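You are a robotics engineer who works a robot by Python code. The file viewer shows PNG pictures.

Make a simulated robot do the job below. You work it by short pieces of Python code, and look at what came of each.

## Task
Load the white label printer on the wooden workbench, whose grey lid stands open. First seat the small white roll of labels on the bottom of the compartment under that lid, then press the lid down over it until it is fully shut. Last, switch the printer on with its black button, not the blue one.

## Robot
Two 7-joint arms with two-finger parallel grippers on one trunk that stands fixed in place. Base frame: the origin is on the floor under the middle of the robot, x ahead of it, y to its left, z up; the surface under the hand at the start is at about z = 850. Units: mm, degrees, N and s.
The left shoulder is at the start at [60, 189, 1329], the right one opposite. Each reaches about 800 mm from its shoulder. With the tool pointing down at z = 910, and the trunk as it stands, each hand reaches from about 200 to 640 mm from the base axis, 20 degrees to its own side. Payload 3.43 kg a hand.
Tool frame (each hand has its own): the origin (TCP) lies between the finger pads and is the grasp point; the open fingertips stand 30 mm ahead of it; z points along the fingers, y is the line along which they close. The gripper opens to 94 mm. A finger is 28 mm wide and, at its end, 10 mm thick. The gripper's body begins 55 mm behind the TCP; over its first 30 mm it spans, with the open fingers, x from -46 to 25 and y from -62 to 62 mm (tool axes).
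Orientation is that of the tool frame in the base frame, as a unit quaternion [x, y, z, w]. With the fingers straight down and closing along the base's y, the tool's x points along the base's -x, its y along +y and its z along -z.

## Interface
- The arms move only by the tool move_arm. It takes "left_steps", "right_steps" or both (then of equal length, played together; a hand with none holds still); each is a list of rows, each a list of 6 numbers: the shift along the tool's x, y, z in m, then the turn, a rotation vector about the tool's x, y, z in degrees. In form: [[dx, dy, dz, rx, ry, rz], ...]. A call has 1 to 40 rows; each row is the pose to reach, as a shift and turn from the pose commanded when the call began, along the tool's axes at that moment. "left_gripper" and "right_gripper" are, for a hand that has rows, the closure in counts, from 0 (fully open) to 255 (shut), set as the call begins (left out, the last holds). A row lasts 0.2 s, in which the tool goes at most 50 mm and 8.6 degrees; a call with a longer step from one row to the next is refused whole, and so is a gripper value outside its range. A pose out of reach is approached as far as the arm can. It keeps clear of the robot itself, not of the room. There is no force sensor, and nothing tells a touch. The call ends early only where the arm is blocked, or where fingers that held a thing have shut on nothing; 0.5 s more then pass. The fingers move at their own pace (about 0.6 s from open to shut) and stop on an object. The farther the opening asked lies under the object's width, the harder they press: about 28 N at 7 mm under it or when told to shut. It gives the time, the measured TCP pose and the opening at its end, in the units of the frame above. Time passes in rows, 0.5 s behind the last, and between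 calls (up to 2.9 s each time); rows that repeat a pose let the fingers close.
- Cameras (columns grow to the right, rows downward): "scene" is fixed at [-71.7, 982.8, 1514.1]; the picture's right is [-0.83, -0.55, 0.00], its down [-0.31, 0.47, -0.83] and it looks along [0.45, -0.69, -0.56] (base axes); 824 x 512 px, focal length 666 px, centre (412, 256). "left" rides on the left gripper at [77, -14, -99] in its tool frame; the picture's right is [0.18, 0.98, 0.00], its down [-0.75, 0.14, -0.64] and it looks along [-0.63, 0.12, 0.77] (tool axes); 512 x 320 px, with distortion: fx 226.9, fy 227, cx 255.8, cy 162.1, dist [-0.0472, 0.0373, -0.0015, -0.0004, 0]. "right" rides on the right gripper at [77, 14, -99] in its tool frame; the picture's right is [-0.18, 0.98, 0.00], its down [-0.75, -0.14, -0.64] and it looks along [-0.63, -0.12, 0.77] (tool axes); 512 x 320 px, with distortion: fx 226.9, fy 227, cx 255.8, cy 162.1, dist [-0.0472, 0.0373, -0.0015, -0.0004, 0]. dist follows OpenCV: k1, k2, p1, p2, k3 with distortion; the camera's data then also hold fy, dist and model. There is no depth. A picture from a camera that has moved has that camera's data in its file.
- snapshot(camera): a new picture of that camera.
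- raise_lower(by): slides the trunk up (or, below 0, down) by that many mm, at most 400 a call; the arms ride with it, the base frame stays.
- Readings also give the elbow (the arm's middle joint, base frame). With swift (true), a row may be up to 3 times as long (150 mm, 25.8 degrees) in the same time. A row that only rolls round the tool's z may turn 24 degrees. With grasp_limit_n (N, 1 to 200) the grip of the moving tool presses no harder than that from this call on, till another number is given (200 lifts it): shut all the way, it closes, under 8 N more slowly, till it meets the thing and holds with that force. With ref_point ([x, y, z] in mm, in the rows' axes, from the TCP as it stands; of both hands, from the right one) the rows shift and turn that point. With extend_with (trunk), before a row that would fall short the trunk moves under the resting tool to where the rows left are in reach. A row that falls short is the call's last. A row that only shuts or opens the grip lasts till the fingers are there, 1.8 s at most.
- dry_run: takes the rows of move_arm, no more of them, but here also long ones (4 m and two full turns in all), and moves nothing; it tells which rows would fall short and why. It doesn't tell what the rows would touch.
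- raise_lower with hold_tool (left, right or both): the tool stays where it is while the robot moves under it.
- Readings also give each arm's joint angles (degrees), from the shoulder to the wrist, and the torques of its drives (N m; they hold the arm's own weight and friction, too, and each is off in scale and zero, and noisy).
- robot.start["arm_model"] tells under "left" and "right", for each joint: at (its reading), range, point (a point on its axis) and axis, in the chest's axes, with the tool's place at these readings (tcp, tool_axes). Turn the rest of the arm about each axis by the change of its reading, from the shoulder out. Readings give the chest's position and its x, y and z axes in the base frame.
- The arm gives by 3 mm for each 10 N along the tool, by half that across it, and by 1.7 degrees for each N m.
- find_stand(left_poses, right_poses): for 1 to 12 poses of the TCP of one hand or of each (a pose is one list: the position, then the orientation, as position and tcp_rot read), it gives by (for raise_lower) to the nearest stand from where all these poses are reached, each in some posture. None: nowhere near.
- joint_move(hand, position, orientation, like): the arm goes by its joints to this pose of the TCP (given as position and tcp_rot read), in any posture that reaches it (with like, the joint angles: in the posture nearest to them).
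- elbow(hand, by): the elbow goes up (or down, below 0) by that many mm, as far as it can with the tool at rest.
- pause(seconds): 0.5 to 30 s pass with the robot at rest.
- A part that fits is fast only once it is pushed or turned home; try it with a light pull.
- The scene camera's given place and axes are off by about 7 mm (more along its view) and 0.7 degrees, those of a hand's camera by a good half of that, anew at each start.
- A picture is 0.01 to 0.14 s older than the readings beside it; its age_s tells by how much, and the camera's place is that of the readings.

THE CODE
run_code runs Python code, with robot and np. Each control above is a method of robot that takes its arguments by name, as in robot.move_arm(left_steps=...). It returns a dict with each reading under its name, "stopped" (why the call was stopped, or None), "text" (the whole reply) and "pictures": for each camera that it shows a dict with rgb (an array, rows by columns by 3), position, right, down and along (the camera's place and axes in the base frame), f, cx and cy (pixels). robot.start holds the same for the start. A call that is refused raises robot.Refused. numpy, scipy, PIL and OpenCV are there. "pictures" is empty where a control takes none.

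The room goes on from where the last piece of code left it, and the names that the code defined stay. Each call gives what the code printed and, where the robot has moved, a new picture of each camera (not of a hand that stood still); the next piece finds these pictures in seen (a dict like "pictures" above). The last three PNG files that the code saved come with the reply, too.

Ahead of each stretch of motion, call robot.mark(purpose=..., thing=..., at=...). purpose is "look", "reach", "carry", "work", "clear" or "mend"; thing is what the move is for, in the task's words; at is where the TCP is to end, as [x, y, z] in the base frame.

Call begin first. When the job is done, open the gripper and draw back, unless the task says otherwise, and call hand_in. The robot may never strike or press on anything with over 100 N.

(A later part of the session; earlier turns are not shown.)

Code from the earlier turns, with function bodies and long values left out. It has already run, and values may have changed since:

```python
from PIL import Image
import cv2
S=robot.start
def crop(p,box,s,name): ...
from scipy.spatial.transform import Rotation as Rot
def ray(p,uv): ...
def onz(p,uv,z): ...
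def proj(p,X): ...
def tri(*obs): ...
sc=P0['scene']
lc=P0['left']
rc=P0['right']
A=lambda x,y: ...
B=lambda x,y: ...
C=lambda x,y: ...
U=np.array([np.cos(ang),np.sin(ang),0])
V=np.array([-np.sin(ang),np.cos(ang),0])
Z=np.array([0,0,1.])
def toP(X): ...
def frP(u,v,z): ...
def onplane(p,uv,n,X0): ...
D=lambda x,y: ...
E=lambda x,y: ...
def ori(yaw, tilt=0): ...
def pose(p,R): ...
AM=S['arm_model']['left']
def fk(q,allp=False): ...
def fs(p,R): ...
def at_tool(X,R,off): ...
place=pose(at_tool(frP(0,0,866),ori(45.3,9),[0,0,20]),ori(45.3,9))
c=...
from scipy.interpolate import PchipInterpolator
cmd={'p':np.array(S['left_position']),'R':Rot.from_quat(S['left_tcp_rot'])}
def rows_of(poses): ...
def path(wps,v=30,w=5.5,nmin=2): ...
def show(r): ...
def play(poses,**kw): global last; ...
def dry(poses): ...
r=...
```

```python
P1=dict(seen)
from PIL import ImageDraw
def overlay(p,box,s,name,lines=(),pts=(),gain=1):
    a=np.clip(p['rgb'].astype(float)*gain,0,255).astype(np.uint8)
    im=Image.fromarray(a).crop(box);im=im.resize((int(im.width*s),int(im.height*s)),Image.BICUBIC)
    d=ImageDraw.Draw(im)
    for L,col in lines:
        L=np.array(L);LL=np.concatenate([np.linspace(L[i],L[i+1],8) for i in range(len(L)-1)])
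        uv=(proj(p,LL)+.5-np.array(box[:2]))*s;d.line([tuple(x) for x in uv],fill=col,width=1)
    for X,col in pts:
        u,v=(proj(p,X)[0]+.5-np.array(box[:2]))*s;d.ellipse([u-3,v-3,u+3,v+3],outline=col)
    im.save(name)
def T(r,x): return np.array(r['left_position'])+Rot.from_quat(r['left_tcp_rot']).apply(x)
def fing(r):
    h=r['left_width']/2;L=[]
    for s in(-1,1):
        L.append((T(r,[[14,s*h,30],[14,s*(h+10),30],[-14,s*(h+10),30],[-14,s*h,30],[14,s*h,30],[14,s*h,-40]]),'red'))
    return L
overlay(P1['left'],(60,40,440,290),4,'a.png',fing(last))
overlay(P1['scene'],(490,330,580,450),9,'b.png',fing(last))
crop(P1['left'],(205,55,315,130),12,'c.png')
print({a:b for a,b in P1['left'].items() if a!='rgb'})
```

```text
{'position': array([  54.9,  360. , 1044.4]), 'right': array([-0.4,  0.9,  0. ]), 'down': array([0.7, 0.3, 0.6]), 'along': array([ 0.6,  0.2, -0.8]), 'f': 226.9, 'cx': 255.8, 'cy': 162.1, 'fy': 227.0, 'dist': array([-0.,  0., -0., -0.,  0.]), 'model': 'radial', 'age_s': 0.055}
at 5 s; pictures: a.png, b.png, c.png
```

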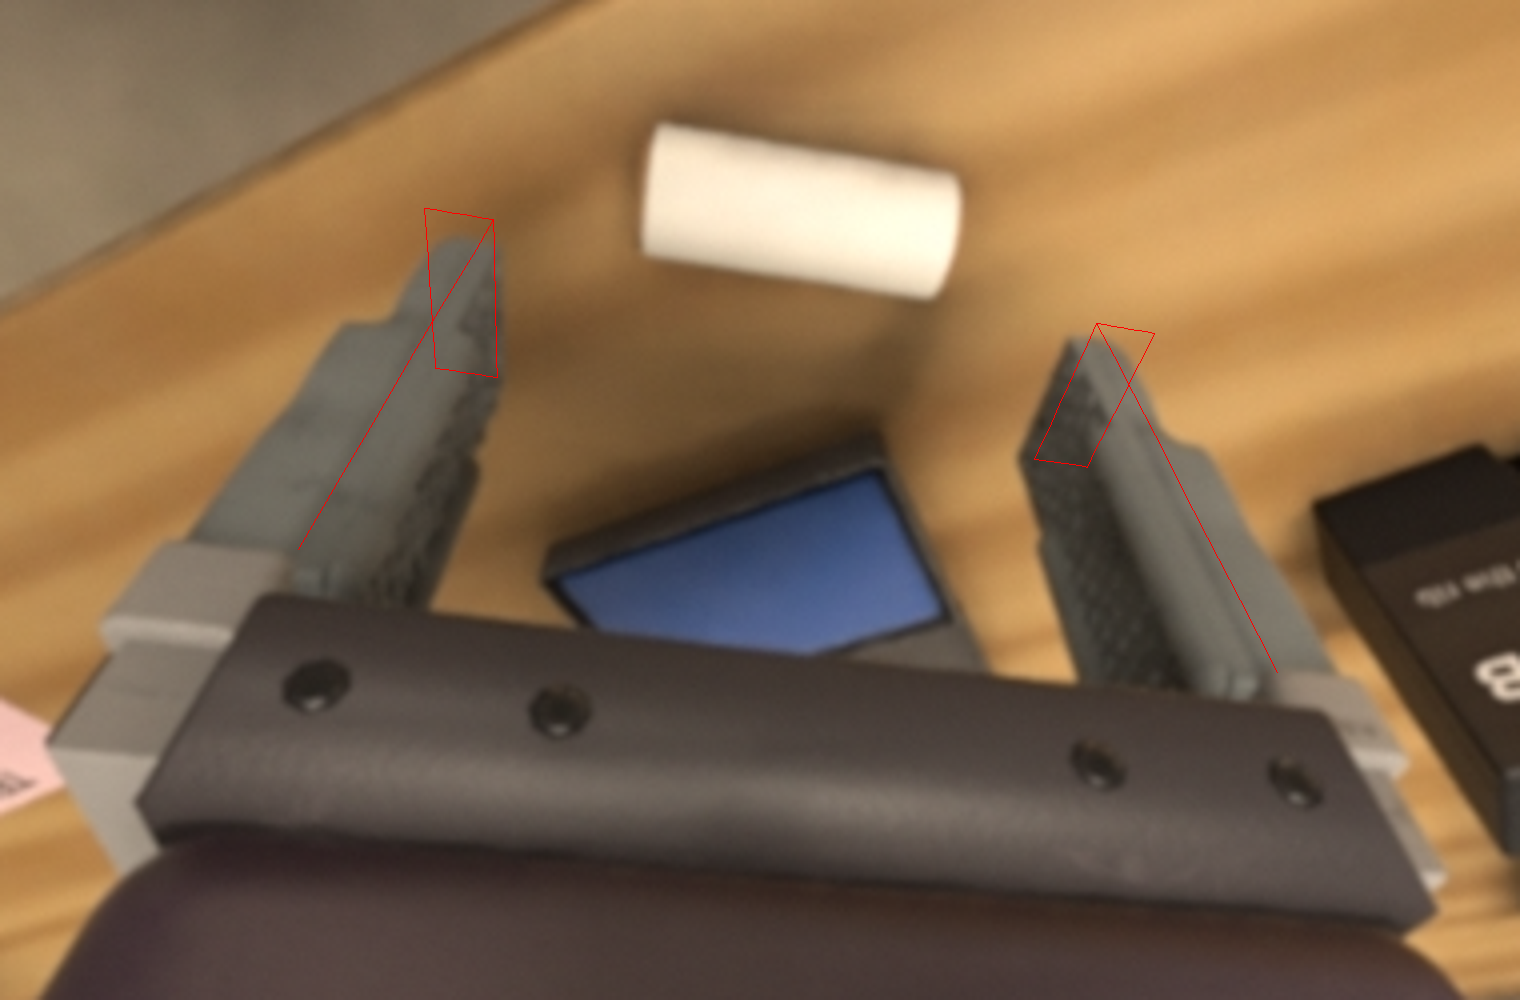

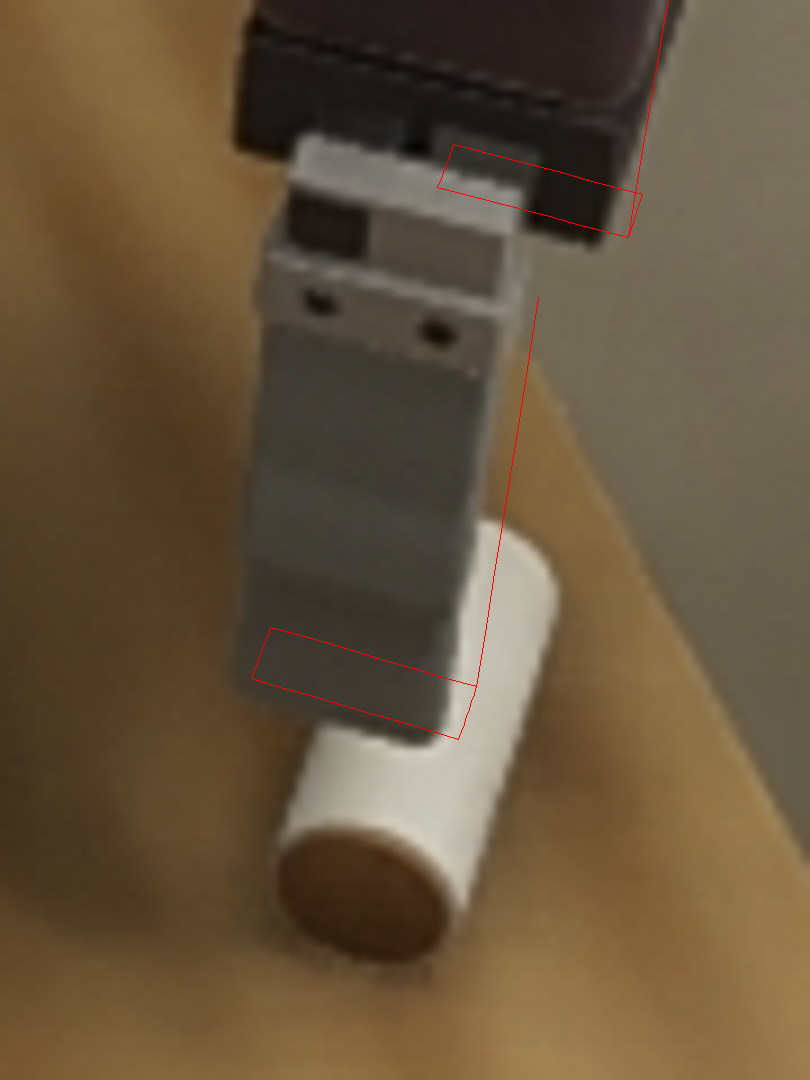

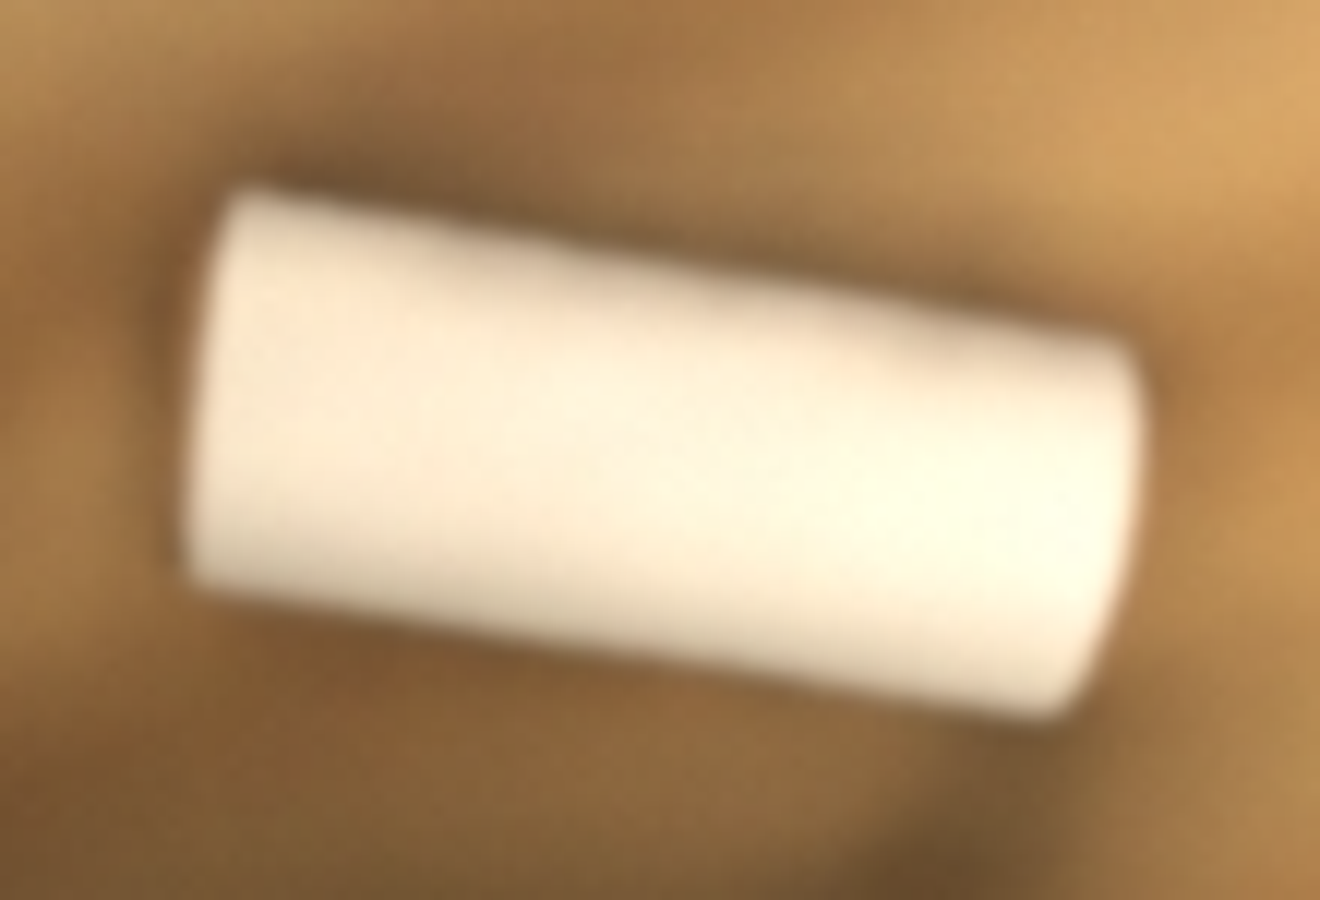

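```python
def multi(items,s,name,half=12,cols=6):
    W=2*half*s;n=len(items);im=Image.new('RGB',(W*min(cols,n),W*((n-1)//cols+1)))
    for i,(p,uv) in enumerate(items):
        M=np.array([[s,0,W/2-.5-s*uv[0]],[0,s,W/2-.5-s*uv[1]]],float)
        t=Image.fromarray(cv2.warpAffine(p['rgb'],M,(W,W),flags=cv2.INTER_CUBIC));d=ImageDraw.Draw(t)
        d.line([W/2-8,W/2,W/2+8,W/2],fill='red');d.line([W/2,W/2-8,W/2,W/2+8],fill='red');d.rectangle([0,0,W-1,W-1],outline='white');d.text((3,3),'%d (%.1f,%.1f)'%(i,*uv),fill='lime')
        im.paste(t,((i%cols)*W,(i//cols)*W))
    im.save(name)
l1=P1['left'];s1=P1['scene'];r1=P1['right'];R1=last
F=lambda x,y:(60+x/4-.5,40+y/4-.5)
G=lambda x,y:(205+x/12-.5,55+y/12-.5)
multi([(sc,(478,414)),(lc,C(345,345)),(l1,F(877,470)),(sc,(460,364)),(lc,C(187,462)),(l1,F(560,580)),
       (sc,(431,422)),(lc,C(423,450)),(l1,F(945,618)),(sc,(428.5,234)),(rc,(275,109)),(r1,(286,179)),
       (sc,(450,272)),(rc,(314,51)),(r1,(355,101)),(l1,(38,204)),(sc,(410,279)),(rc,(346,72)),
       (r1,(403,132)),(sc,(390,240)),(rc,(303,125)),(r1,(328,197)),(l1,(40,251)),(lc,(130,141))],10,'a.png')
```

```text
at 5 s; pictures: a.png
```

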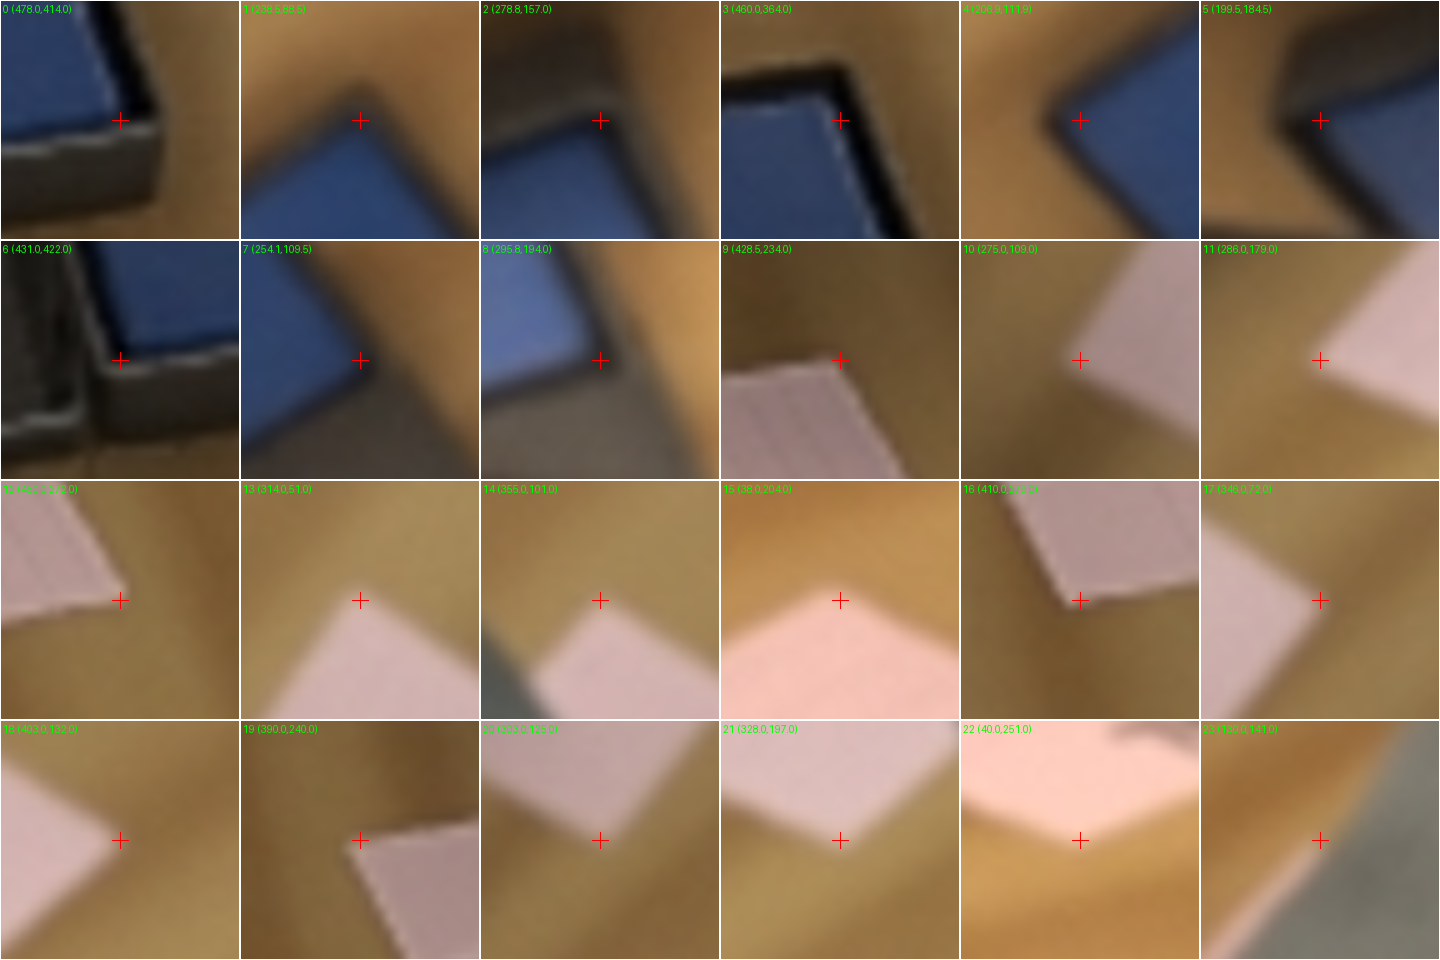

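```python
from scipy.optimize import least_squares
views={'s':(sc,'S'),'l0':(lc,'L'),'l1':(l1,'L'),'r0':(rc,'R'),'r1':(r1,'R')}
pts={
 'ink1':{'s':(477.8,413.8),'l0':(238.5,88.5),'l1':(278.8,157.2)},
 'ink2':{'s':(458.6,361.2),'l0':(205.5,112),'l1':(199.3,184.3)},
 'ink3':{'s':(431.8,421.3),'l0':(254.1,109.3),'l1':(295.2,193.6)},
 'c1':{'s':(428.3,233.9),'r0':(273.8,109.3),'r1':(285,179.6)},
 'c2':{'s':(450.7,271.7),'r0':(313.9,50),'r1':(355.2,100.4),'l1':(37.5,202.7)},
 'c3':{'s':(409,279.5),'r0':(346.5,72),'r1':(403.3,132)},
 'c4':{'s':(388.5,240.4),'r0':(303.6,125.3),'r1':(328.3,198),'l1':(39.8,251.6)},
 'black':{'s':A(864,458),'l0':C(543,830)},'blue':{'s':A(852,298),'l0':C(446,876)},
 'FR':{'s':A(988,222),'l0':C(366,851)},'FL':{'s':A(1027,537),'l0':C(555,757)},
 'led1':{'s':A(770,484),'l0':C(565,850)},'led2':{'s':A(764,322),'l0':C(471,892)},
 'rollN':{'s':B(408,591),'l0':C(331,185),'l1':G(1093,532)},
 'rollF':{'s':B(526,238),'l0':C(171,187),'l1':G(214,385)},
}
H=lambda x,y:(490+x/9-.5,330+y/9-.5)
# tool-fixed observations: (view, reading, tool point fn(extra), uv, sigma)
ex0=np.array([24,-62,34,20, 62,-42,7.5]);exs=np.array([1,3,5,5,1,5,3.])
tobs=[('l1',R1,lambda e:[e[0],-e[2],e[1]],F(316,685),.7),('l1',R1,lambda e:[e[0],-e[3],e[1]],F(560,711),.7),
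      ('l1',R1,lambda e:[e[0],e[3],e[1]],F(1098,764),.7),('l1',R1,lambda e:[e[0],e[2],e[1]],F(1296,783),.7),
      ('l1',R1,lambda e:[13,-47,30],F(499,243),2),('l1',R1,lambda e:[13,47,30],F(1070,337),2),('l1',R1,lambda e:[-13,-47,30],F(502,380),2),('l1',R1,lambda e:[-13,47,30],F(1020,459),2),
      ('s',S,lambda e:[-e[6],e[4],e[5]],E(177,615),.5),('s',S,lambda e:[e[6],e[4],e[5]],E(252,635),.5),
      ('s',R1,lambda e:[-e[6],e[4],e[5]],H(319,301),.5),('s',R1,lambda e:[e[6],e[4],e[5]],H(437,332),.5),
      ('s',S,lambda e:[0,56,30],E(175,953),1.5),('s',R1,lambda e:[0,56,30],H(335,723),1.),('s',S,lambda e:[13.5,-47,30],E(391,768),1.5)]
def adj(p,x):
    Rm=np.stack([p['right'],p['down'],p['along']],1);q=dict(p)
    q['position']=np.array(p['position'])+Rm@x[:3]
    R2=Rm@Rot.from_rotvec(x[3:6],degrees=True).as_matrix();q['right'],q['down'],q['along']=R2.T
    return q
def BA(extra=None):
    global CAL,PT,EX,VW
    names=list(pts);X0=[tri(*[(views[v][0],uv) for v,uv in pts[n].items()])[0] for n in names]
    vn=[v for v in views if v!='s'];ne=len(ex0);nv=6*len(vn)
    def unpack(x):
        cal={'S':x[:6],'L':x[6:12],'R':x[12:18]};e=x[18:18+ne];dv=x[18+ne:18+ne+nv].reshape(-1,6);X=x[18+ne+nv:].reshape(-1,3)
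        vw={v:adj(p,cal[c]+(dv[vn.index(v)] if v!='s' else 0)) for v,(p,c) in views.items()}
        return cal,e,dv,dict(zip(names,X)),vw
    def res(x):
        cal,e,dv,X,vw=unpack(x)
        r=[cal['S']/[4,4,7,.4,.4,.4],cal['L']/[2.3,2.3,4,.25,.25,.25],cal['R']/[2.3,2.3,4,.25,.25,.25],(e-ex0)/exs,(dv/[.4,.4,.4,.08,.08,.08]).ravel()]
        for n in names:
            for v,uv in pts[n].items(): r.append((proj(vw[v],X[n])[0]-uv)/.6)
        for v,rd,f,uv,sg in tobs: r.append((proj(adj(views[v][0],cal[views[v][1]]),T(rd,f(e)))[0]-uv)/sg)
        zc=np.array([X[k][2] for k in('c1','c2','c3','c4')]);r.append((zc-zc.mean())/.3)
        r.append([(X['rollN'][2]-X['rollF'][2])/.2,(X['FR'][2]-X['FL'][2])/.3,(X['rollN'][2]-zc.mean()-13.3)/1])
        if extra: r+=extra(X,vw)
        return np.concatenate(r)
    s=least_squares(res,np.r_[np.zeros(18),ex0,np.zeros(nv),np.ravel(X0)],loss='soft_l1',f_scale=2)
    CAL,EX,dv,PT,VW=unpack(s.x)
    sd=np.sqrt(np.diag(np.linalg.inv(s.jac.T@s.jac)))[18+ne+nv:].reshape(-1,3)
    with np.printoptions(precision=2): print('rms',np.sqrt(np.mean(s.fun**2)),CAL,EX)
    for n,d in zip(names,sd): print(n,PT[n],'P',toP(PT[n]),'sd',d)
BA()
d=PT['rollN']-PT['rollF'];print(np.linalg.norm(d),np.degrees(np.arctan2(d[1],d[0])),(PT['rollN']+PT['rollF'])/2)
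rcn=(PT['rollN']+PT['rollF'])/2
o,d1=ray(VW['l1'],G(690,265));o,d2=ray(VW['l1'],G(630,656));print('diam',2*np.linalg.norm(rcn-o)*np.sin(np.arccos(d1@d2)/2))
```

```text
rms 0.4776076758377216 {'S': array([ 2.56, -0.07,  0.06,  0.18,  0.09,  0.15]), 'L': array([ 1.16, -0.43, -7.91, -0.06, -0.04,  0.38]), 'R': array([ 4.93, -3.88,  0.84,  0.03,  0.45,  0.06])} [ 24.   -62.47  38.58  21.13  62.21 -47.64   7.52]
ink1 [181.8 437.  863.3] P [-329.8   82.1  863.3] sd [0.9 0.8 1.4]
ink2 [251.1 366.9 864.4] P [-330.9  -16.5  864.4] sd [1.2 1.  1.5]
ink3 [225.6 479.7 863.6] P [-268.6   81.   863.6] sd [1.  0.9 1.4]
c1 [477.3  87.2 851.1] P [-370.6 -374.1  851.1] sd [2.2 2.2 1.4]
c2 [379.9 168.9 851. ] P [-381.1 -247.3  851. ] sd [1.8 1.8 1.4]
c3 [428.1 226.3 851.1] P [-306.3 -241.2  851.1] sd [1.9 1.9 1.4]
c4 [526.3 145.  851.1] P [-295.1 -368.2  851.1] sd [2.3 2.1 1.4]
black [386.3 570.3 939.2] P [-91.2  30.5 939.2] sd [2.  1.6 2.4]
blue [429.4 527.8 939. ] P [-91.1 -30.1 939. ] sd [2.3 1.8 2.5]
FR [422.6 482.4 935.3] P [-128.1  -57.2  935.3] sd [2.1 1.7 2. ]
FL [338.6 565.9 935.3] P [-127.9   61.2  935.3] sd [1.7 1.5 2. ]
led1 [402.7 586.7 935.1] P [-68.   30.3 935.1] sd [2.2 1.6 2.5]
led2 [445.  544.5 935.4] P [-68.3 -29.5 935.4] sd [2.4 1.8 2.6]
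rollN [115.6 422.9 864.7] P [-386.4  119.1  864.7] sd [0.7 0.7 1.2]
rollF [127.8 360.1 864.7] P [-422.4   66.3  864.7] sd [0.7 0.7 1.2]
63.95206954592186 101.01104581123961 [121.7 391.5 864.7]
diam 26.992470383541146
at 5 s; pictures: none, as the robot has not moved
```

```python
robot.mark(purpose='reach',thing='small white roll of labels',at=[122.5,391,885])
r=play(path([([122.6,391,883.5],ori(11))],v=20),left_gripper=30)
```

```text
t 6.6 stopped None pos [121.6, 389.5, 884.3] P [-405.9   91.4  884.3] err [-1.  -1.5  0.8] roterr [-0.1  0.1  0.1] w 83.0
 q [72.9, 7.8, 42.7, 127.8, -1.4, 1.4, -60.7] tau [-0.13, -11.61, -8.62, -0.44, -0.04, 0.04, 0.03] chest [-0.1, 0.9, 1127.6]
at 7 s; pictures: scene, left
```

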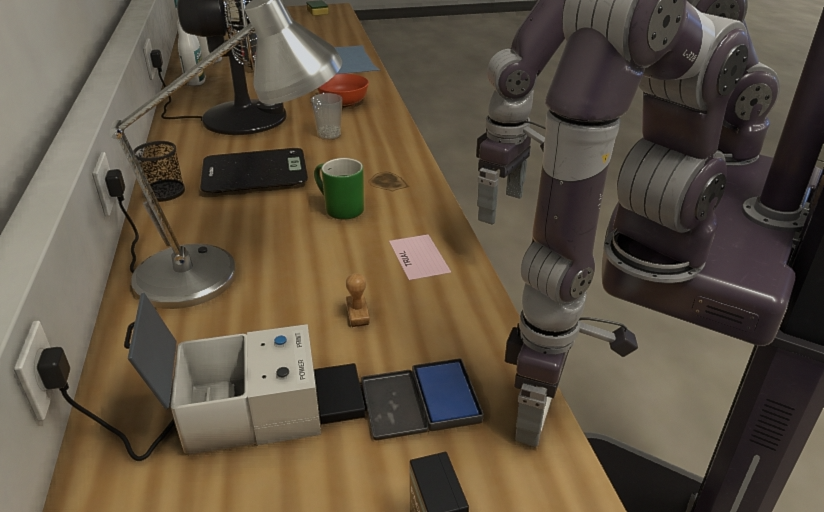

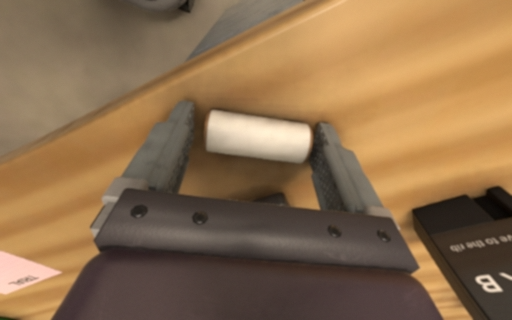

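```python
P2=dict(seen);R2=last;l2=P2['left']
def cyl(c,ax,L=64,r=13.5,col='lime'):
    ax=np.array(ax)/np.linalg.norm(ax);a=np.cross(ax,Z);a/=np.linalg.norm(a);b=np.cross(ax,a);t=np.linspace(0,2*np.pi,25)[:,None]
    return [(c+s*ax*L/2+r*(np.cos(t)*a+np.sin(t)*b),col) for s in(-1,1)]
overlay(adj(l2,CAL['L']),(140,80,380,230),6,'a.png',fing(last)+cyl(rcn,d))
overlay(adj(P2['scene'],CAL['S']),(490,350,580,460),9,'b.png',fing(last)+cyl(rcn,d))
```

```text
at 7 s; pictures: a.png, b.png
```

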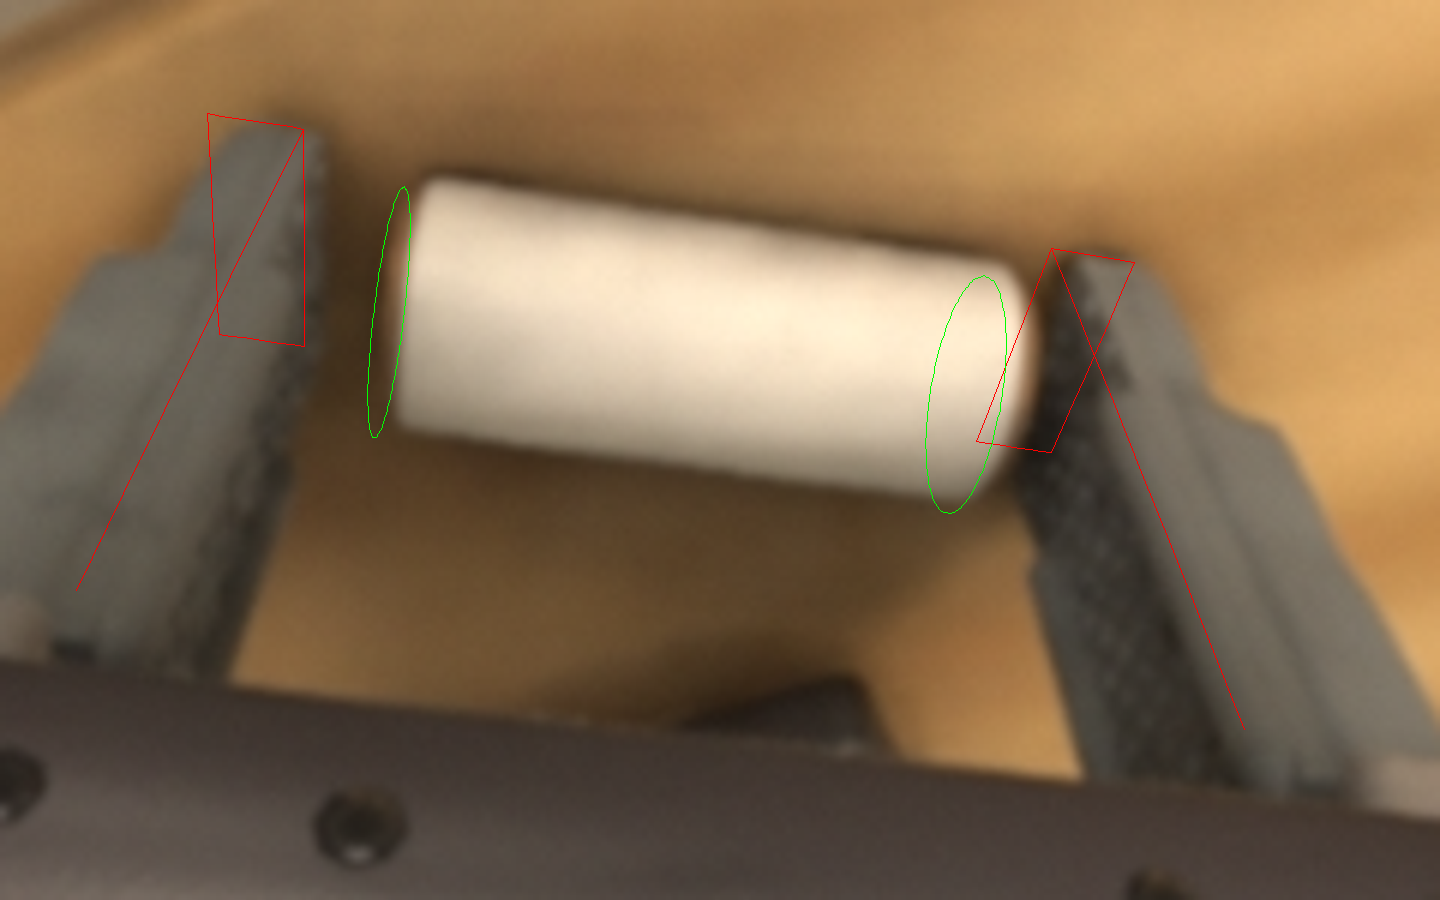

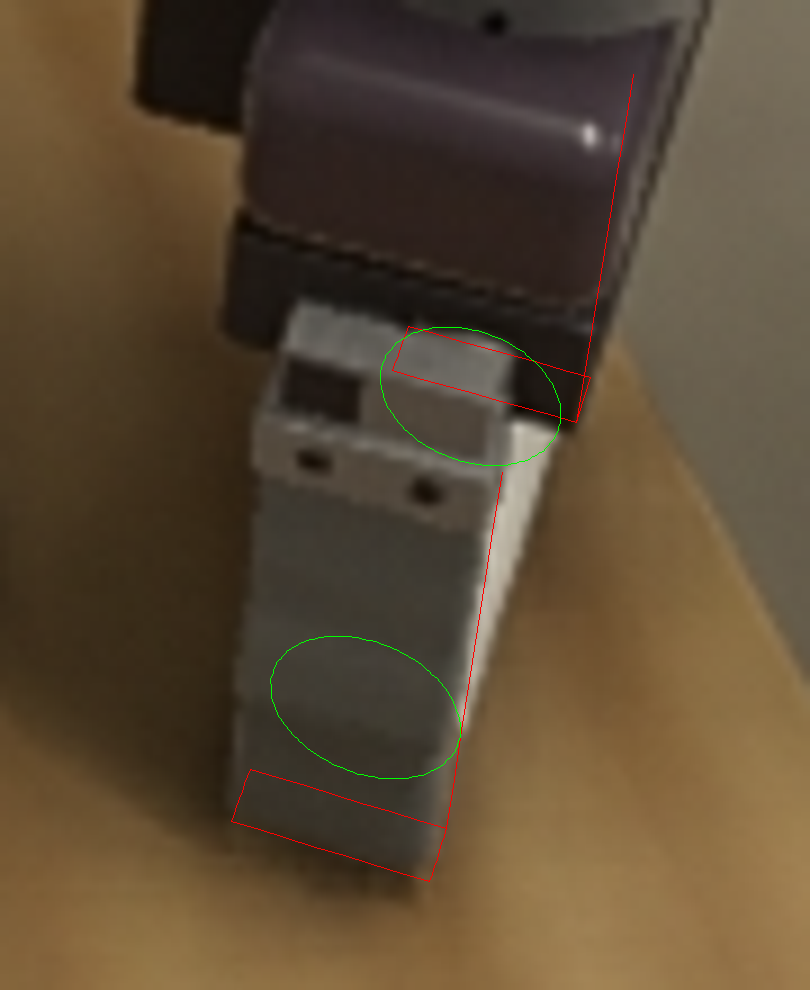

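```python
r=play([(cmd['p']+[0,1.5,0],cmd['R'])],left_gripper=255,grasp_limit_n=20)
print(r['text'])
```

```text
t 7.8 stopped None pos [120.8, 391.4, 883.6] P [-405.1   93.3  883.6] err [-1.8 -1.1  0.1] roterr [-0.   0.1  0.2] w 60.8
 q [73.1, 6.1, 45.1, 125.9, -1.4, 2.9, -60.9] tau [0.35, -10.02, -8.83, -0.92, 0.0, 0.09, 0.0] chest [0.5, 2.2, 1127.7]
time_s: 7.8
left_position: [120.8, 391.4, 883.6]
left_tcp_rot: [-0.094, 0.996, 0.0, -0.001]
left_width: 60.8
left_joint angles: [73.1, 6.1, 45.1, 125.9, -1.4, 2.9, -60.9]
left_joint torques: [0.35, -10.02, -8.83, -0.92, 0.0, 0.09, 0.0]
left_elbow: [106.0, 344.7, 1357.6]
right_position: [342.4, 67.5, 968.2]
right_tcp_rot: [0.0, 1.0, -0.002, 0.0]
right_width: 93.8
right_joint angles: [-42.0, 34.0, -3.1, 115.0, 0.0, 34.2, 42.0]
right_joint torques: [0.16, -11.9, -7.9, -3.25, 0.05, 0.01, 0.06]
right_elbow: [210.4, -54.4, 1377.4]
left joints allow a turn about the tool's z of: [270.0, -360.0]
trunk travel left (down, up): [-701.0, 289.0]
chest position: [0.5, 2.2, 1127.7]
chest axes: [[1.0, 0.0, -0.0006], [0.0, 1.0, -0.0014], [0.0006, 0.0014, 1.0]]
at 8 s; pictures: scene, left
```

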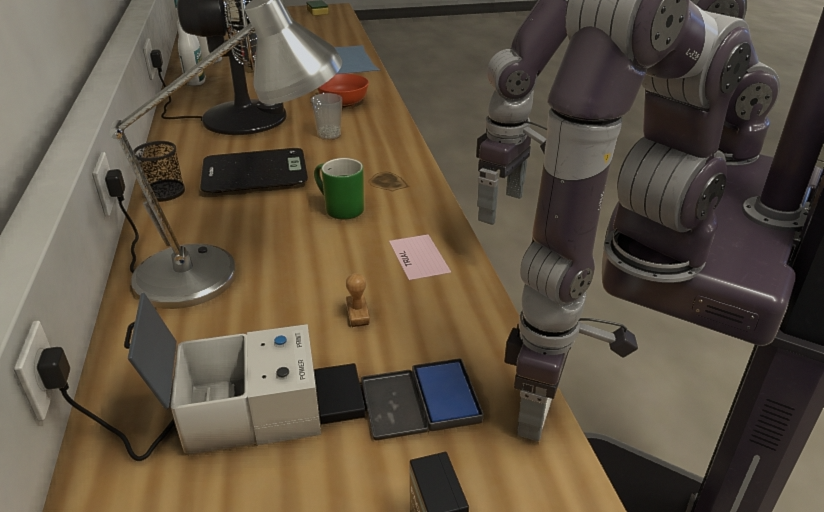

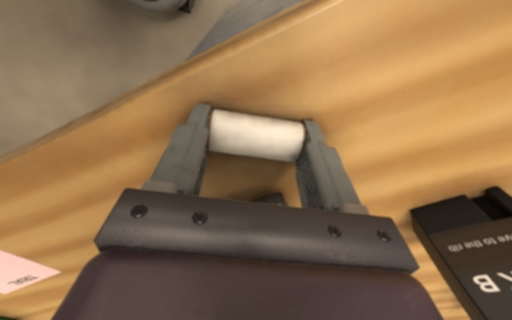

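```python
P3=dict(seen);R3=last
RO=[0,0,20]
def rollpose(u,v,z,t,yaw=45.3):
    R=ori(yaw,t);return (at_tool(frP(u,v,z),R,RO),R)
end=rollpose(-8,2,968,15)
pp=path([([126,395,935],ori(11)),rollpose(-300,65,975,4,25),rollpose(-110,12,988,12,42),end],v=36)
dry(pp);print(len(pp))
robot.mark(purpose='carry',thing='small white roll of labels',at=[float(x) for x in rollpose(-3,2,872,10)[0]])
if 'every row' in robot.dry_run(left_steps=rows_of(pp))['text']: r=play(pp)
```

```text
every row is in reach
17
t 11.6 stopped None pos [462.7, 603.9, 988.5] P [-13.6  -0.2 988.5] err [ 1.3 -1.8  1.2] roterr [-0.   0.2  0.2] w 60.1
 q [46.0, 47.8, 9.7, 61.7, 0.4, 45.9, -1.2] tau [0.15, -25.19, -14.33, -4.7, -0.01, -0.17, 0.0] chest [1.8, 2.0, 1128.1]
at 12 s; pictures: scene, left
```

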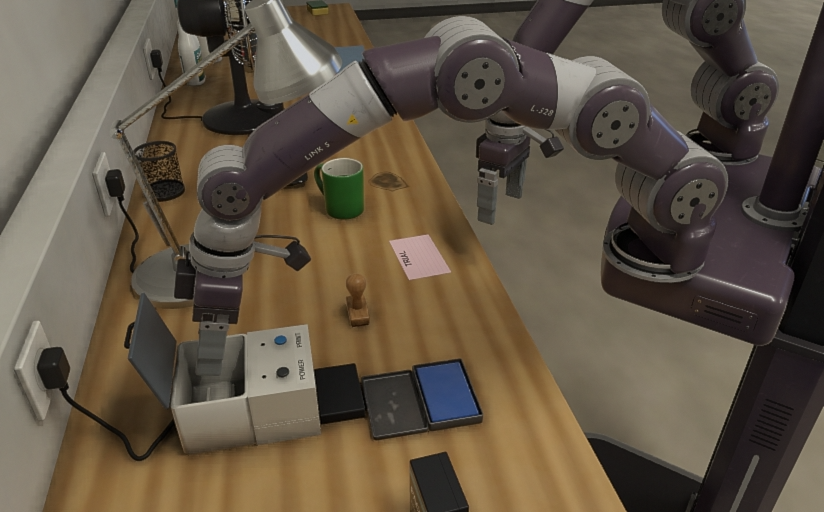

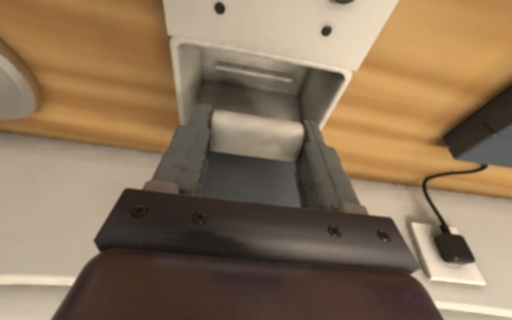

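```python
P4=dict(seen);R4=last;l4=P4['left'];s4=P4['scene']
overlay(adj(l4,CAL['L']),(150,0,390,180),6,'a.png',gain=1.4)
overlay(adj(s4,CAL['S']),(165,280,275,415),9,'b.png',fing(last),gain=1.4)
overlay(adj(P3['left'],CAL['L']),(140,80,380,230),6,'c.png',fing(R3))
```

```text
at 12 s; pictures: a.png, b.png, c.png
```

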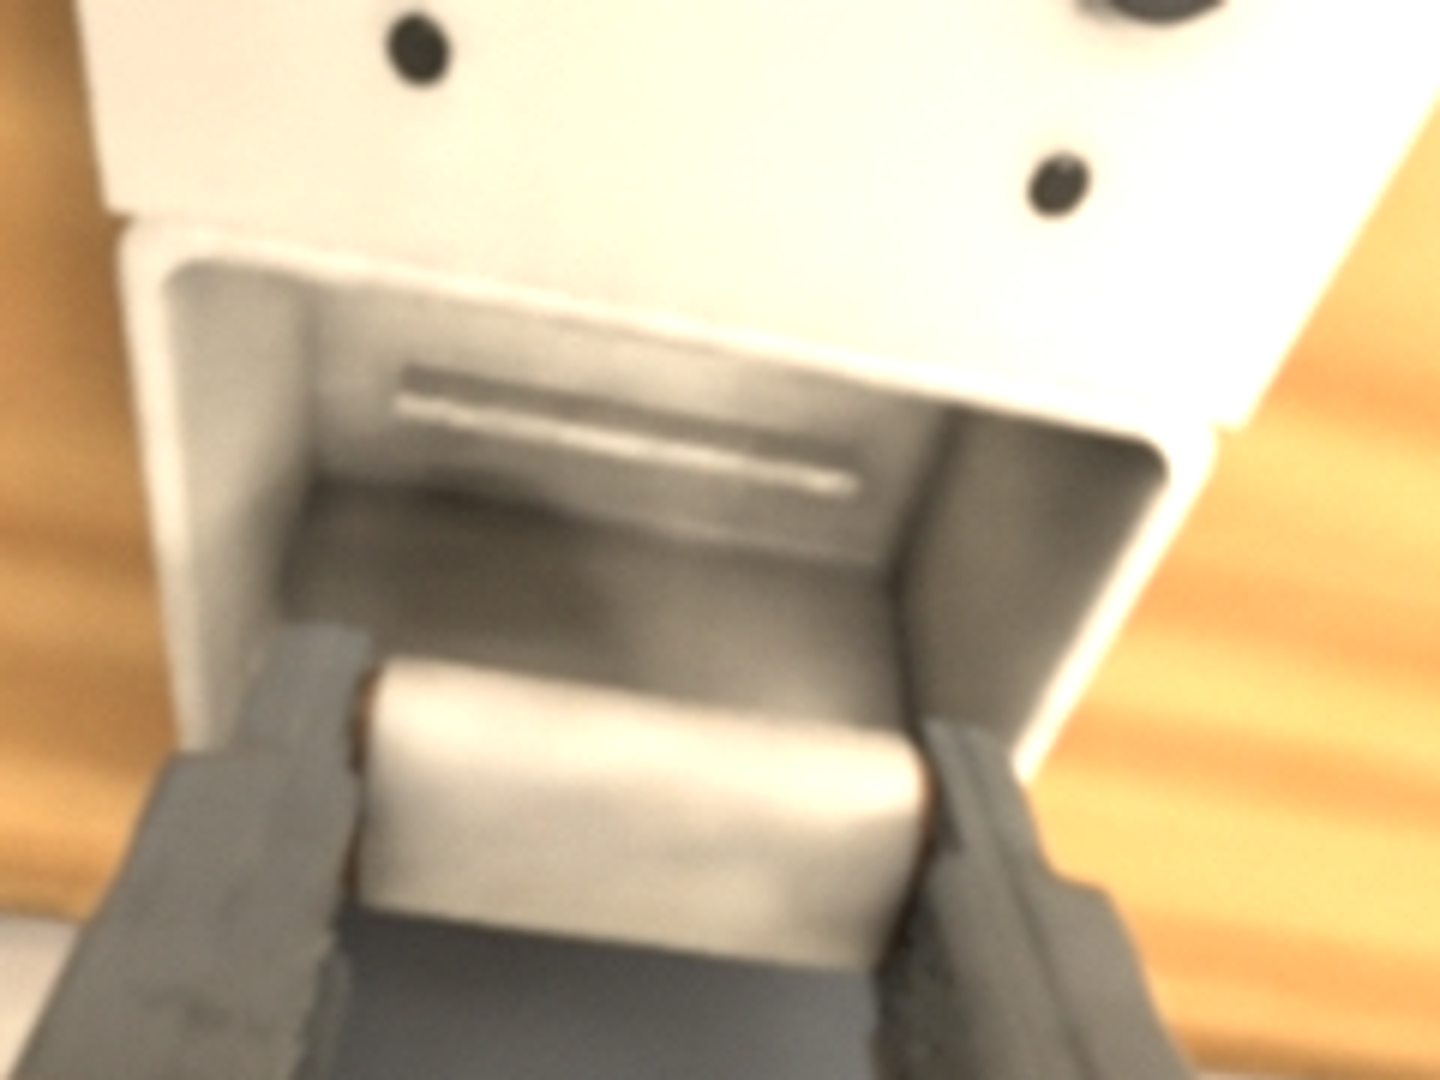

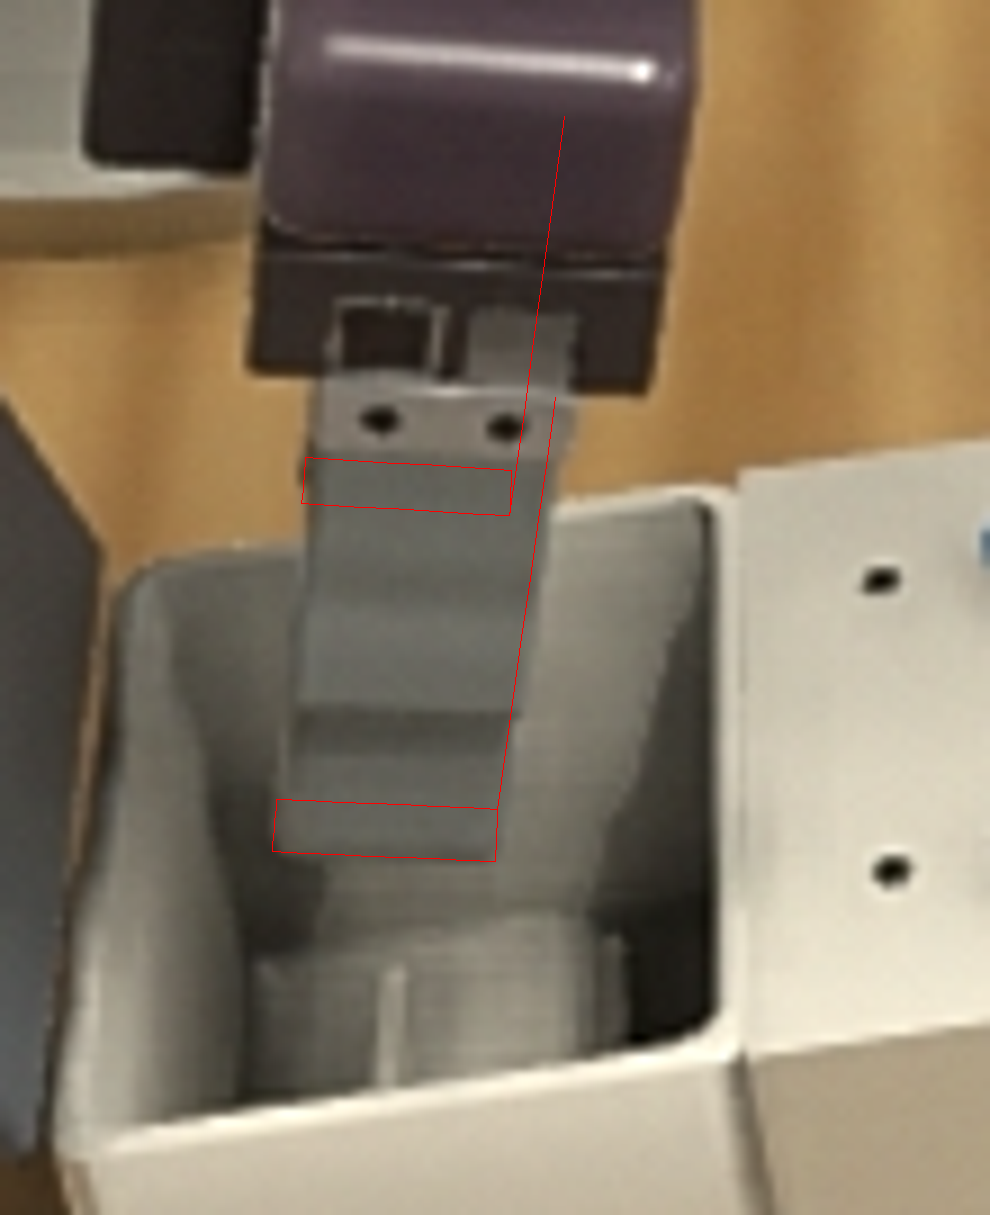

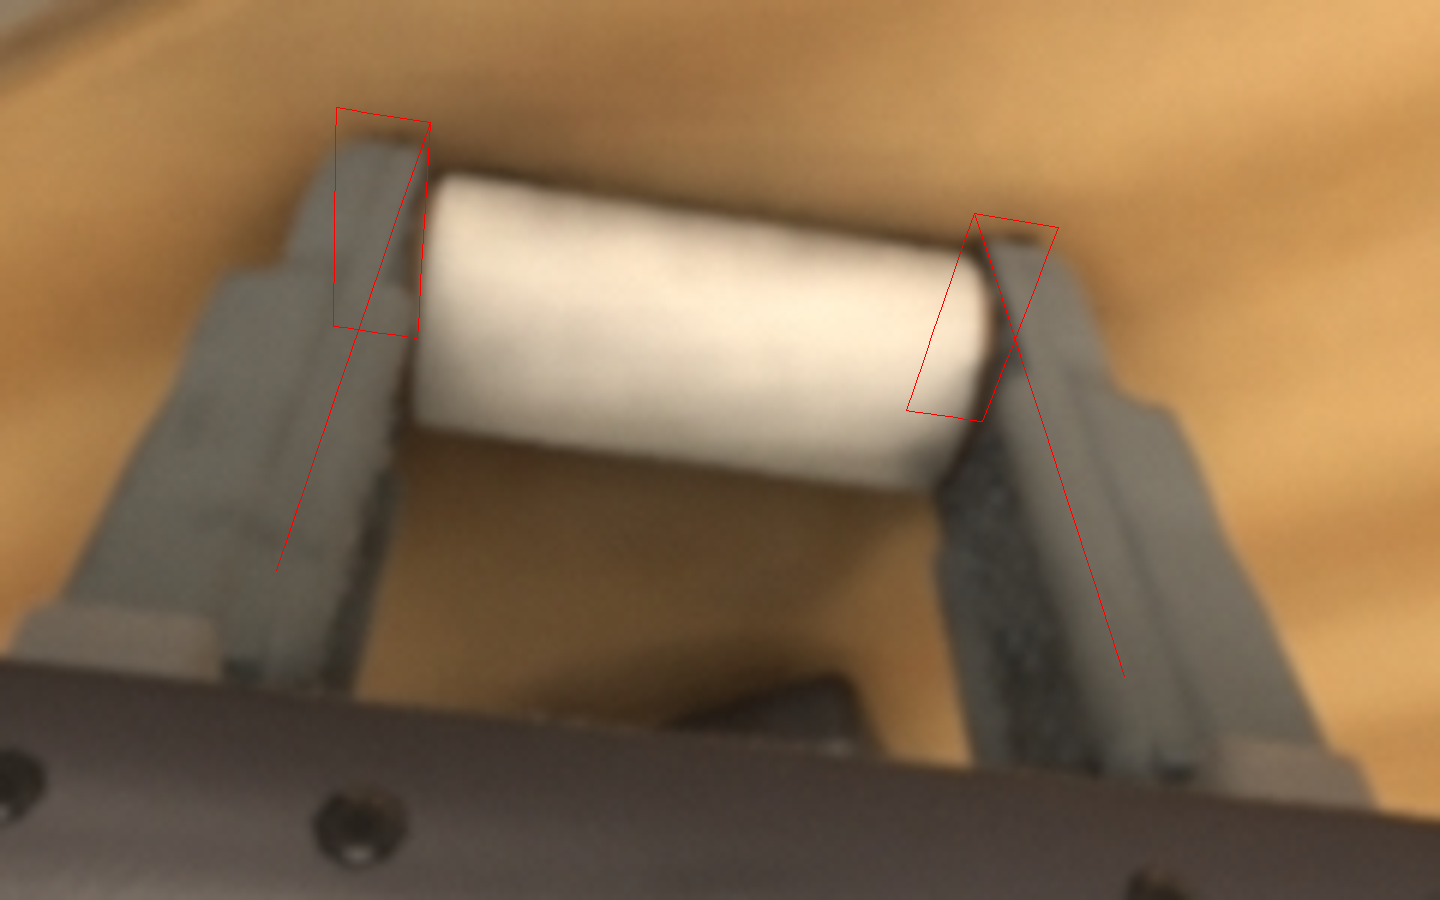

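```python
I=lambda x,y:(150+x/6-.5,y/6-.5)
J=lambda x,y:(165+x/9-.5,280+y/9-.5)
K_=lambda x,y:(140+x/6-.5,80+y/6-.5)
H2=lambda x,y:(490+x/9-.5,350+y/9-.5)
R0=Rot.from_quat(S['left_tcp_rot']).inv()
lt=dict(lc);lt['position']=np.array([77.,-14,-99])
print(R0.apply(lc['position']-np.array(S['left_position'])))
lt['right']=np.array([.183,.9831,0]);lt['along']=np.array([-.631,.1175,.7668]);lt['down']=np.cross(lt['along'],lt['right']);print(lt['down']*100)
ID={'left_position':[0,0,0],'left_tcp_rot':[0,0,0,1]}
views.update({'l2':(l2,'L'),'l4':(l4,'L'),'lt':(lt,'L')})
pts['led1']['l4']=I(1058,184);pts['led2']['l4']=I(418,49)
pts['led1']['s']=J(891,870);pts['led2']['s']=J(881,580)
pts['BR']={'s':J(740,471),'l4':I(105,209)}
pts['BL']={'s':J(748,1055),'l4':I(1243,430)}
pts['ribF']={'s':J(395,966),'l4':I(393,403)}
pts['rollN']['l2']=K_(995,380);pts['rollF']['l2']=K_(412,302)
ex0=np.array([24,-62,38,21, 15,-47,7.5]);exs=np.array([1,3,5,5,1,5,3.])
tobs=[('lt',ID,lambda e:[e[0],-e[2],e[1]],F(316,685),.7),('lt',ID,lambda e:[e[0],-e[3],e[1]],F(560,711),.7),
      ('lt',ID,lambda e:[e[0],e[3],e[1]],F(1098,764),.7),('lt',ID,lambda e:[e[0],e[2],e[1]],F(1296,783),.7),
      ('lt',ID,lambda e:[13,-47,30],F(499,243),1.5),('lt',ID,lambda e:[13,47,30],F(1070,337),1.5),('lt',ID,lambda e:[-13,-47,30],F(502,380),2),('lt',ID,lambda e:[-13,47,30],F(1020,459),2),
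      ('s',S,lambda e:[-e[6],47+e[4],e[5]],E(177,615),1.5),('s',S,lambda e:[e[6],47+e[4],e[5]],E(252,635),1.5),
      ('s',R1,lambda e:[-e[6],47+e[4],e[5]],H(319,301),1.2),('s',R1,lambda e:[e[6],47+e[4],e[5]],H(437,332),1.2),
      ('s',R2,lambda e:[-e[6],41.5+e[4],e[5]],H2(313,460),1.2),('s',R2,lambda e:[e[6],41.5+e[4],e[5]],H2(426,491),1.2),
      ('s',R4,lambda e:[-e[6],30.2+e[4],e[5]],J(380,419),1.2),('s',R4,lambda e:[e[6],30.2+e[4],e[5]],J(505,427),1.2),
      ('s',S,lambda e:[0,56,30],E(175,953),2),('s',R1,lambda e:[0,56,30],H(335,723),1.5),('s',R4,lambda e:[0,39.5,30],J(385,858),1.5),('s',S,lambda e:[13.5,-47,30],E(391,768),2)]
def extra(X,vw):
    z=np.array([X[k][2] for k in('FR','FL','BR','BL')]);return [(z-z.mean())/.2]
BA(extra)
ztop=PT['BR'][2]
print('yaw',[np.degrees(np.arctan2(*(PT[a]-PT[b])[1::-1])) for a,b in(('BL','BR'),('FL','FR'),('led1','led2'),('BL','FL'),('BR','FR'))])
for n,a in [('in far',D(640,238)),('out far',D(640,208)),('in near',D(640,962)),('out near',D(640,992)),('in back',D(222,650)),('out back',D(183,650)),('in front',D(1012,550)),('out front',D(1050,550))]:
    print(n,toP(onz(VW['s'],a,ztop)))
for n,a in [('in far',I(175,400)),('out far',I(135,400)),('in near',I(1100,600)),('out near',I(1130,620)),('in front',I(700,365))]:
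    print('l4',n,toP(onz(VW['l4'],a,ztop)))
zr=PT['ribF'][2]
print('ribN',toP(onz(VW['l4'],I(860,487),zr)))
ur=toP(PT['ribF'])[0]
print('rib foot',toP(onplane(VW['l4'],I(405,364),U,frP(ur-1.5,0,0))))
for z in (852,855,858,861): print(z,toP(onz(VW['l4'],I(312,478),z)),toP(onz(VW['l4'],I(885,567),z)),toP(onz(VW['s'],D(620,765),z)))
for n,a,v in [('lid hinge far',A(330,305),-57),('lid top far',A(170,65),-57),('lid top far back',A(157,68),-57),('lid hinge near',A(293,643),61),('lid top near',A(106,388),61),('lid top near back',A(92,395),61),('handle',A(82,335),22),('handle',A(103,222),-18)]:
    print(n,toP(onplane(VW['s'],a,V,frP(0,v,0))))
print('cmd',toP(cmd['p']),'from pic',toP(l4['position']-cmd['R'].apply(lt['position'])))
```

```text
[ 77.8 -13.6 -98.5]
[-75.4  14.  -64.2]
rms 0.5251751687480429 {'S': array([ 1.62, -1.11, -0.98,  0.1 ,  0.15,  0.26]), 'L': array([-0.05, -0.23, -8.14, -0.04,  0.02,  0.5 ]), 'R': array([ 4.41, -4.43,  1.5 ,  0.04,  0.43,  0.06])} [ 23.88 -63.61  39.28  21.51  15.28 -47.71   7.49]
ink1 [182.1 437.1 862.5] P [-329.5   81.9  862.5] sd [0.9 0.8 1.4]
ink2 [251.4 366.6 863.5] P [-330.9  -17.   863.5] sd [1.1 0.9 1.5]
ink3 [226.  479.9 862.9] P [-268.3   80.8  862.9] sd [0.9 0.8 1.3]
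c1 [477.2  86.6 850. ] P [-371.1 -374.4  850. ] sd [1.8 1.8 1.4]
c2 [379.8 168.3 850. ] P [-381.5 -247.7  850. ] sd [1.5 1.5 1.3]
c3 [428.1 225.8 850. ] P [-306.7 -241.6  850. ] sd [1.6 1.6 1.4]
c4 [526.2 144.4 850. ] P [-295.5 -368.6  850. ] sd [1.9 1.7 1.4]
black [387.2 570.2 938.7] P [-90.6  29.7 938.7] sd [1.7 1.3 2.1]
blue [430.3 527.4 938.5] P [-90.7 -31.  938.5] sd [1.9 1.5 2.2]
FR [423.6 481.8 934.4] P [-127.8  -58.3  934.4] sd [1.3 1.2 1.1]
FL [339.7 565.6 934.4] P [-127.3   60.3  934.4] sd [1.  1.  1.1]
led1 [403.6 586.4 934.7] P [-67.5  29.5 934.7] sd [0.6 0.7 1.2]
led2 [445.9 544.3 935. ] P [-67.7 -30.2 935. ] sd [0.8 0.7 1.5]
rollN [115.1 423.6 863.7] P [-386.2  120.   863.7] sd [0.7 0.7 1.1]
rollF [127.8 359.9 863.7] P [-422.6   66.2  863.7] sd [0.7 0.6 1.1]
BR [481.  537.4 934.4] P [-48.  -60.  934.4] sd [0.9 0.7 1.1]
BL [396.3 621.7 934.4] P [-47.6  59.5 934.4] sd [0.7 0.8 1.1]
ribF [509.7 594.2 864.8] P [ 12.6 -40.4 864.8] sd [1.2 0.8 1.7]
yaw [np.float64(135.1271301831115), np.float64(135.05145007316509), np.float64(135.08955367493215), np.float64(44.71311286172752), np.float64(44.086615179037814)]
in far [ -4.6 -54.  934.4]
out far [ -4.5 -59.1 934.4]
in near [ -7.9  55.9 934.4]
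out near [ -8.   60.  934.4]
in back [ 35.4   2.2 934.4]
out back [ 39.3   1.4 934.4]
in front [-44.    4.5 934.4]
out front [-47.9   5.4 934.4]
l4 in far [-28.2 -55.3 934.4]
l4 out far [-27.4 -59.7 934.4]
l4 in near [-23.1  54.4 934.4]
l4 out near [-21.   59.4 934.4]
l4 in front [-43.1   0.4 934.4]
ribN [ 13.   39.3 864.8]
rib foot [ 11.1 -39.9 855.6]
852 [ 39.2 -56.6 852. ] [ 37.3  52.6 852. ] [ 11.4 -59.9 852. ]
855 [ 37. -56. 855.] [ 35.1  51.7 855. ] [ 10.8 -56.7 855. ]
858 [ 34.8 -55.4 858. ] [ 33.   50.8 858. ] [ 10.2 -53.5 858. ]
861 [ 32.6 -54.8 861. ] [ 30.8  49.9 861. ] [  9.6 -50.3 861. ]
lid hinge far [ 41.9 -57.  938.6]
lid top far [  63.6  -57.  1020.5]
lid top far back [  66.8  -57.  1020.1]
lid hinge near [ 41.8  61.  936.9]
lid top near [  63.8   61.  1020.9]
lid top near back [  67.    61.  1019.5]
handle [  77.6   22.  1004.5]
handle [  77.9  -18.  1005.1]
cmd [-13.2   2.  987.3] from pic [-13.3   0.9 989.5]
at 12 s; pictures: none, as the robot has not moved
```

```python
ltc=adj(lt,CAL['L']);ro=onz(ltc,I(640,820),20.4);print('roll in tool',ro)
RO=[0,0,20.4]
p1=path([rollpose(-5,1,925,11.5,45),rollpose(-4.6,1,884,9,45)],v=20)
p2=[rollpose(-4.6,1,z,9,45) for z in (877,872,869.5,868.3)]
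t=robot.dry_run(left_steps=rows_of(p1+p2))['text'];print(t,len(p1))
robot.mark(purpose='carry',thing='small white roll of labels',at=[float(x) for x in p2[-1][0]])
if 'every row' in t and abs(ro[0])<2: r=play(p1+p2)
```

```text
roll in tool [ 0.9  0.6 20.4]
every row is in reach 6
t 13.9 stopped None pos [467.5, 609.0, 893.8] P [ -6.6  -0.  893.8] err [1.6 0.1 5.4] roterr [-0.1 -0.9  0. ] w 59.7
 q [45.9, 63.2, 8.9, 51.3, 0.1, 46.8, -1.0] tau [-0.33, -19.46, -8.53, -1.42, 0.12, 0.51, 0.03] chest [2.0, 1.5, 1128.5]
at 14 s; pictures: scene, left
```

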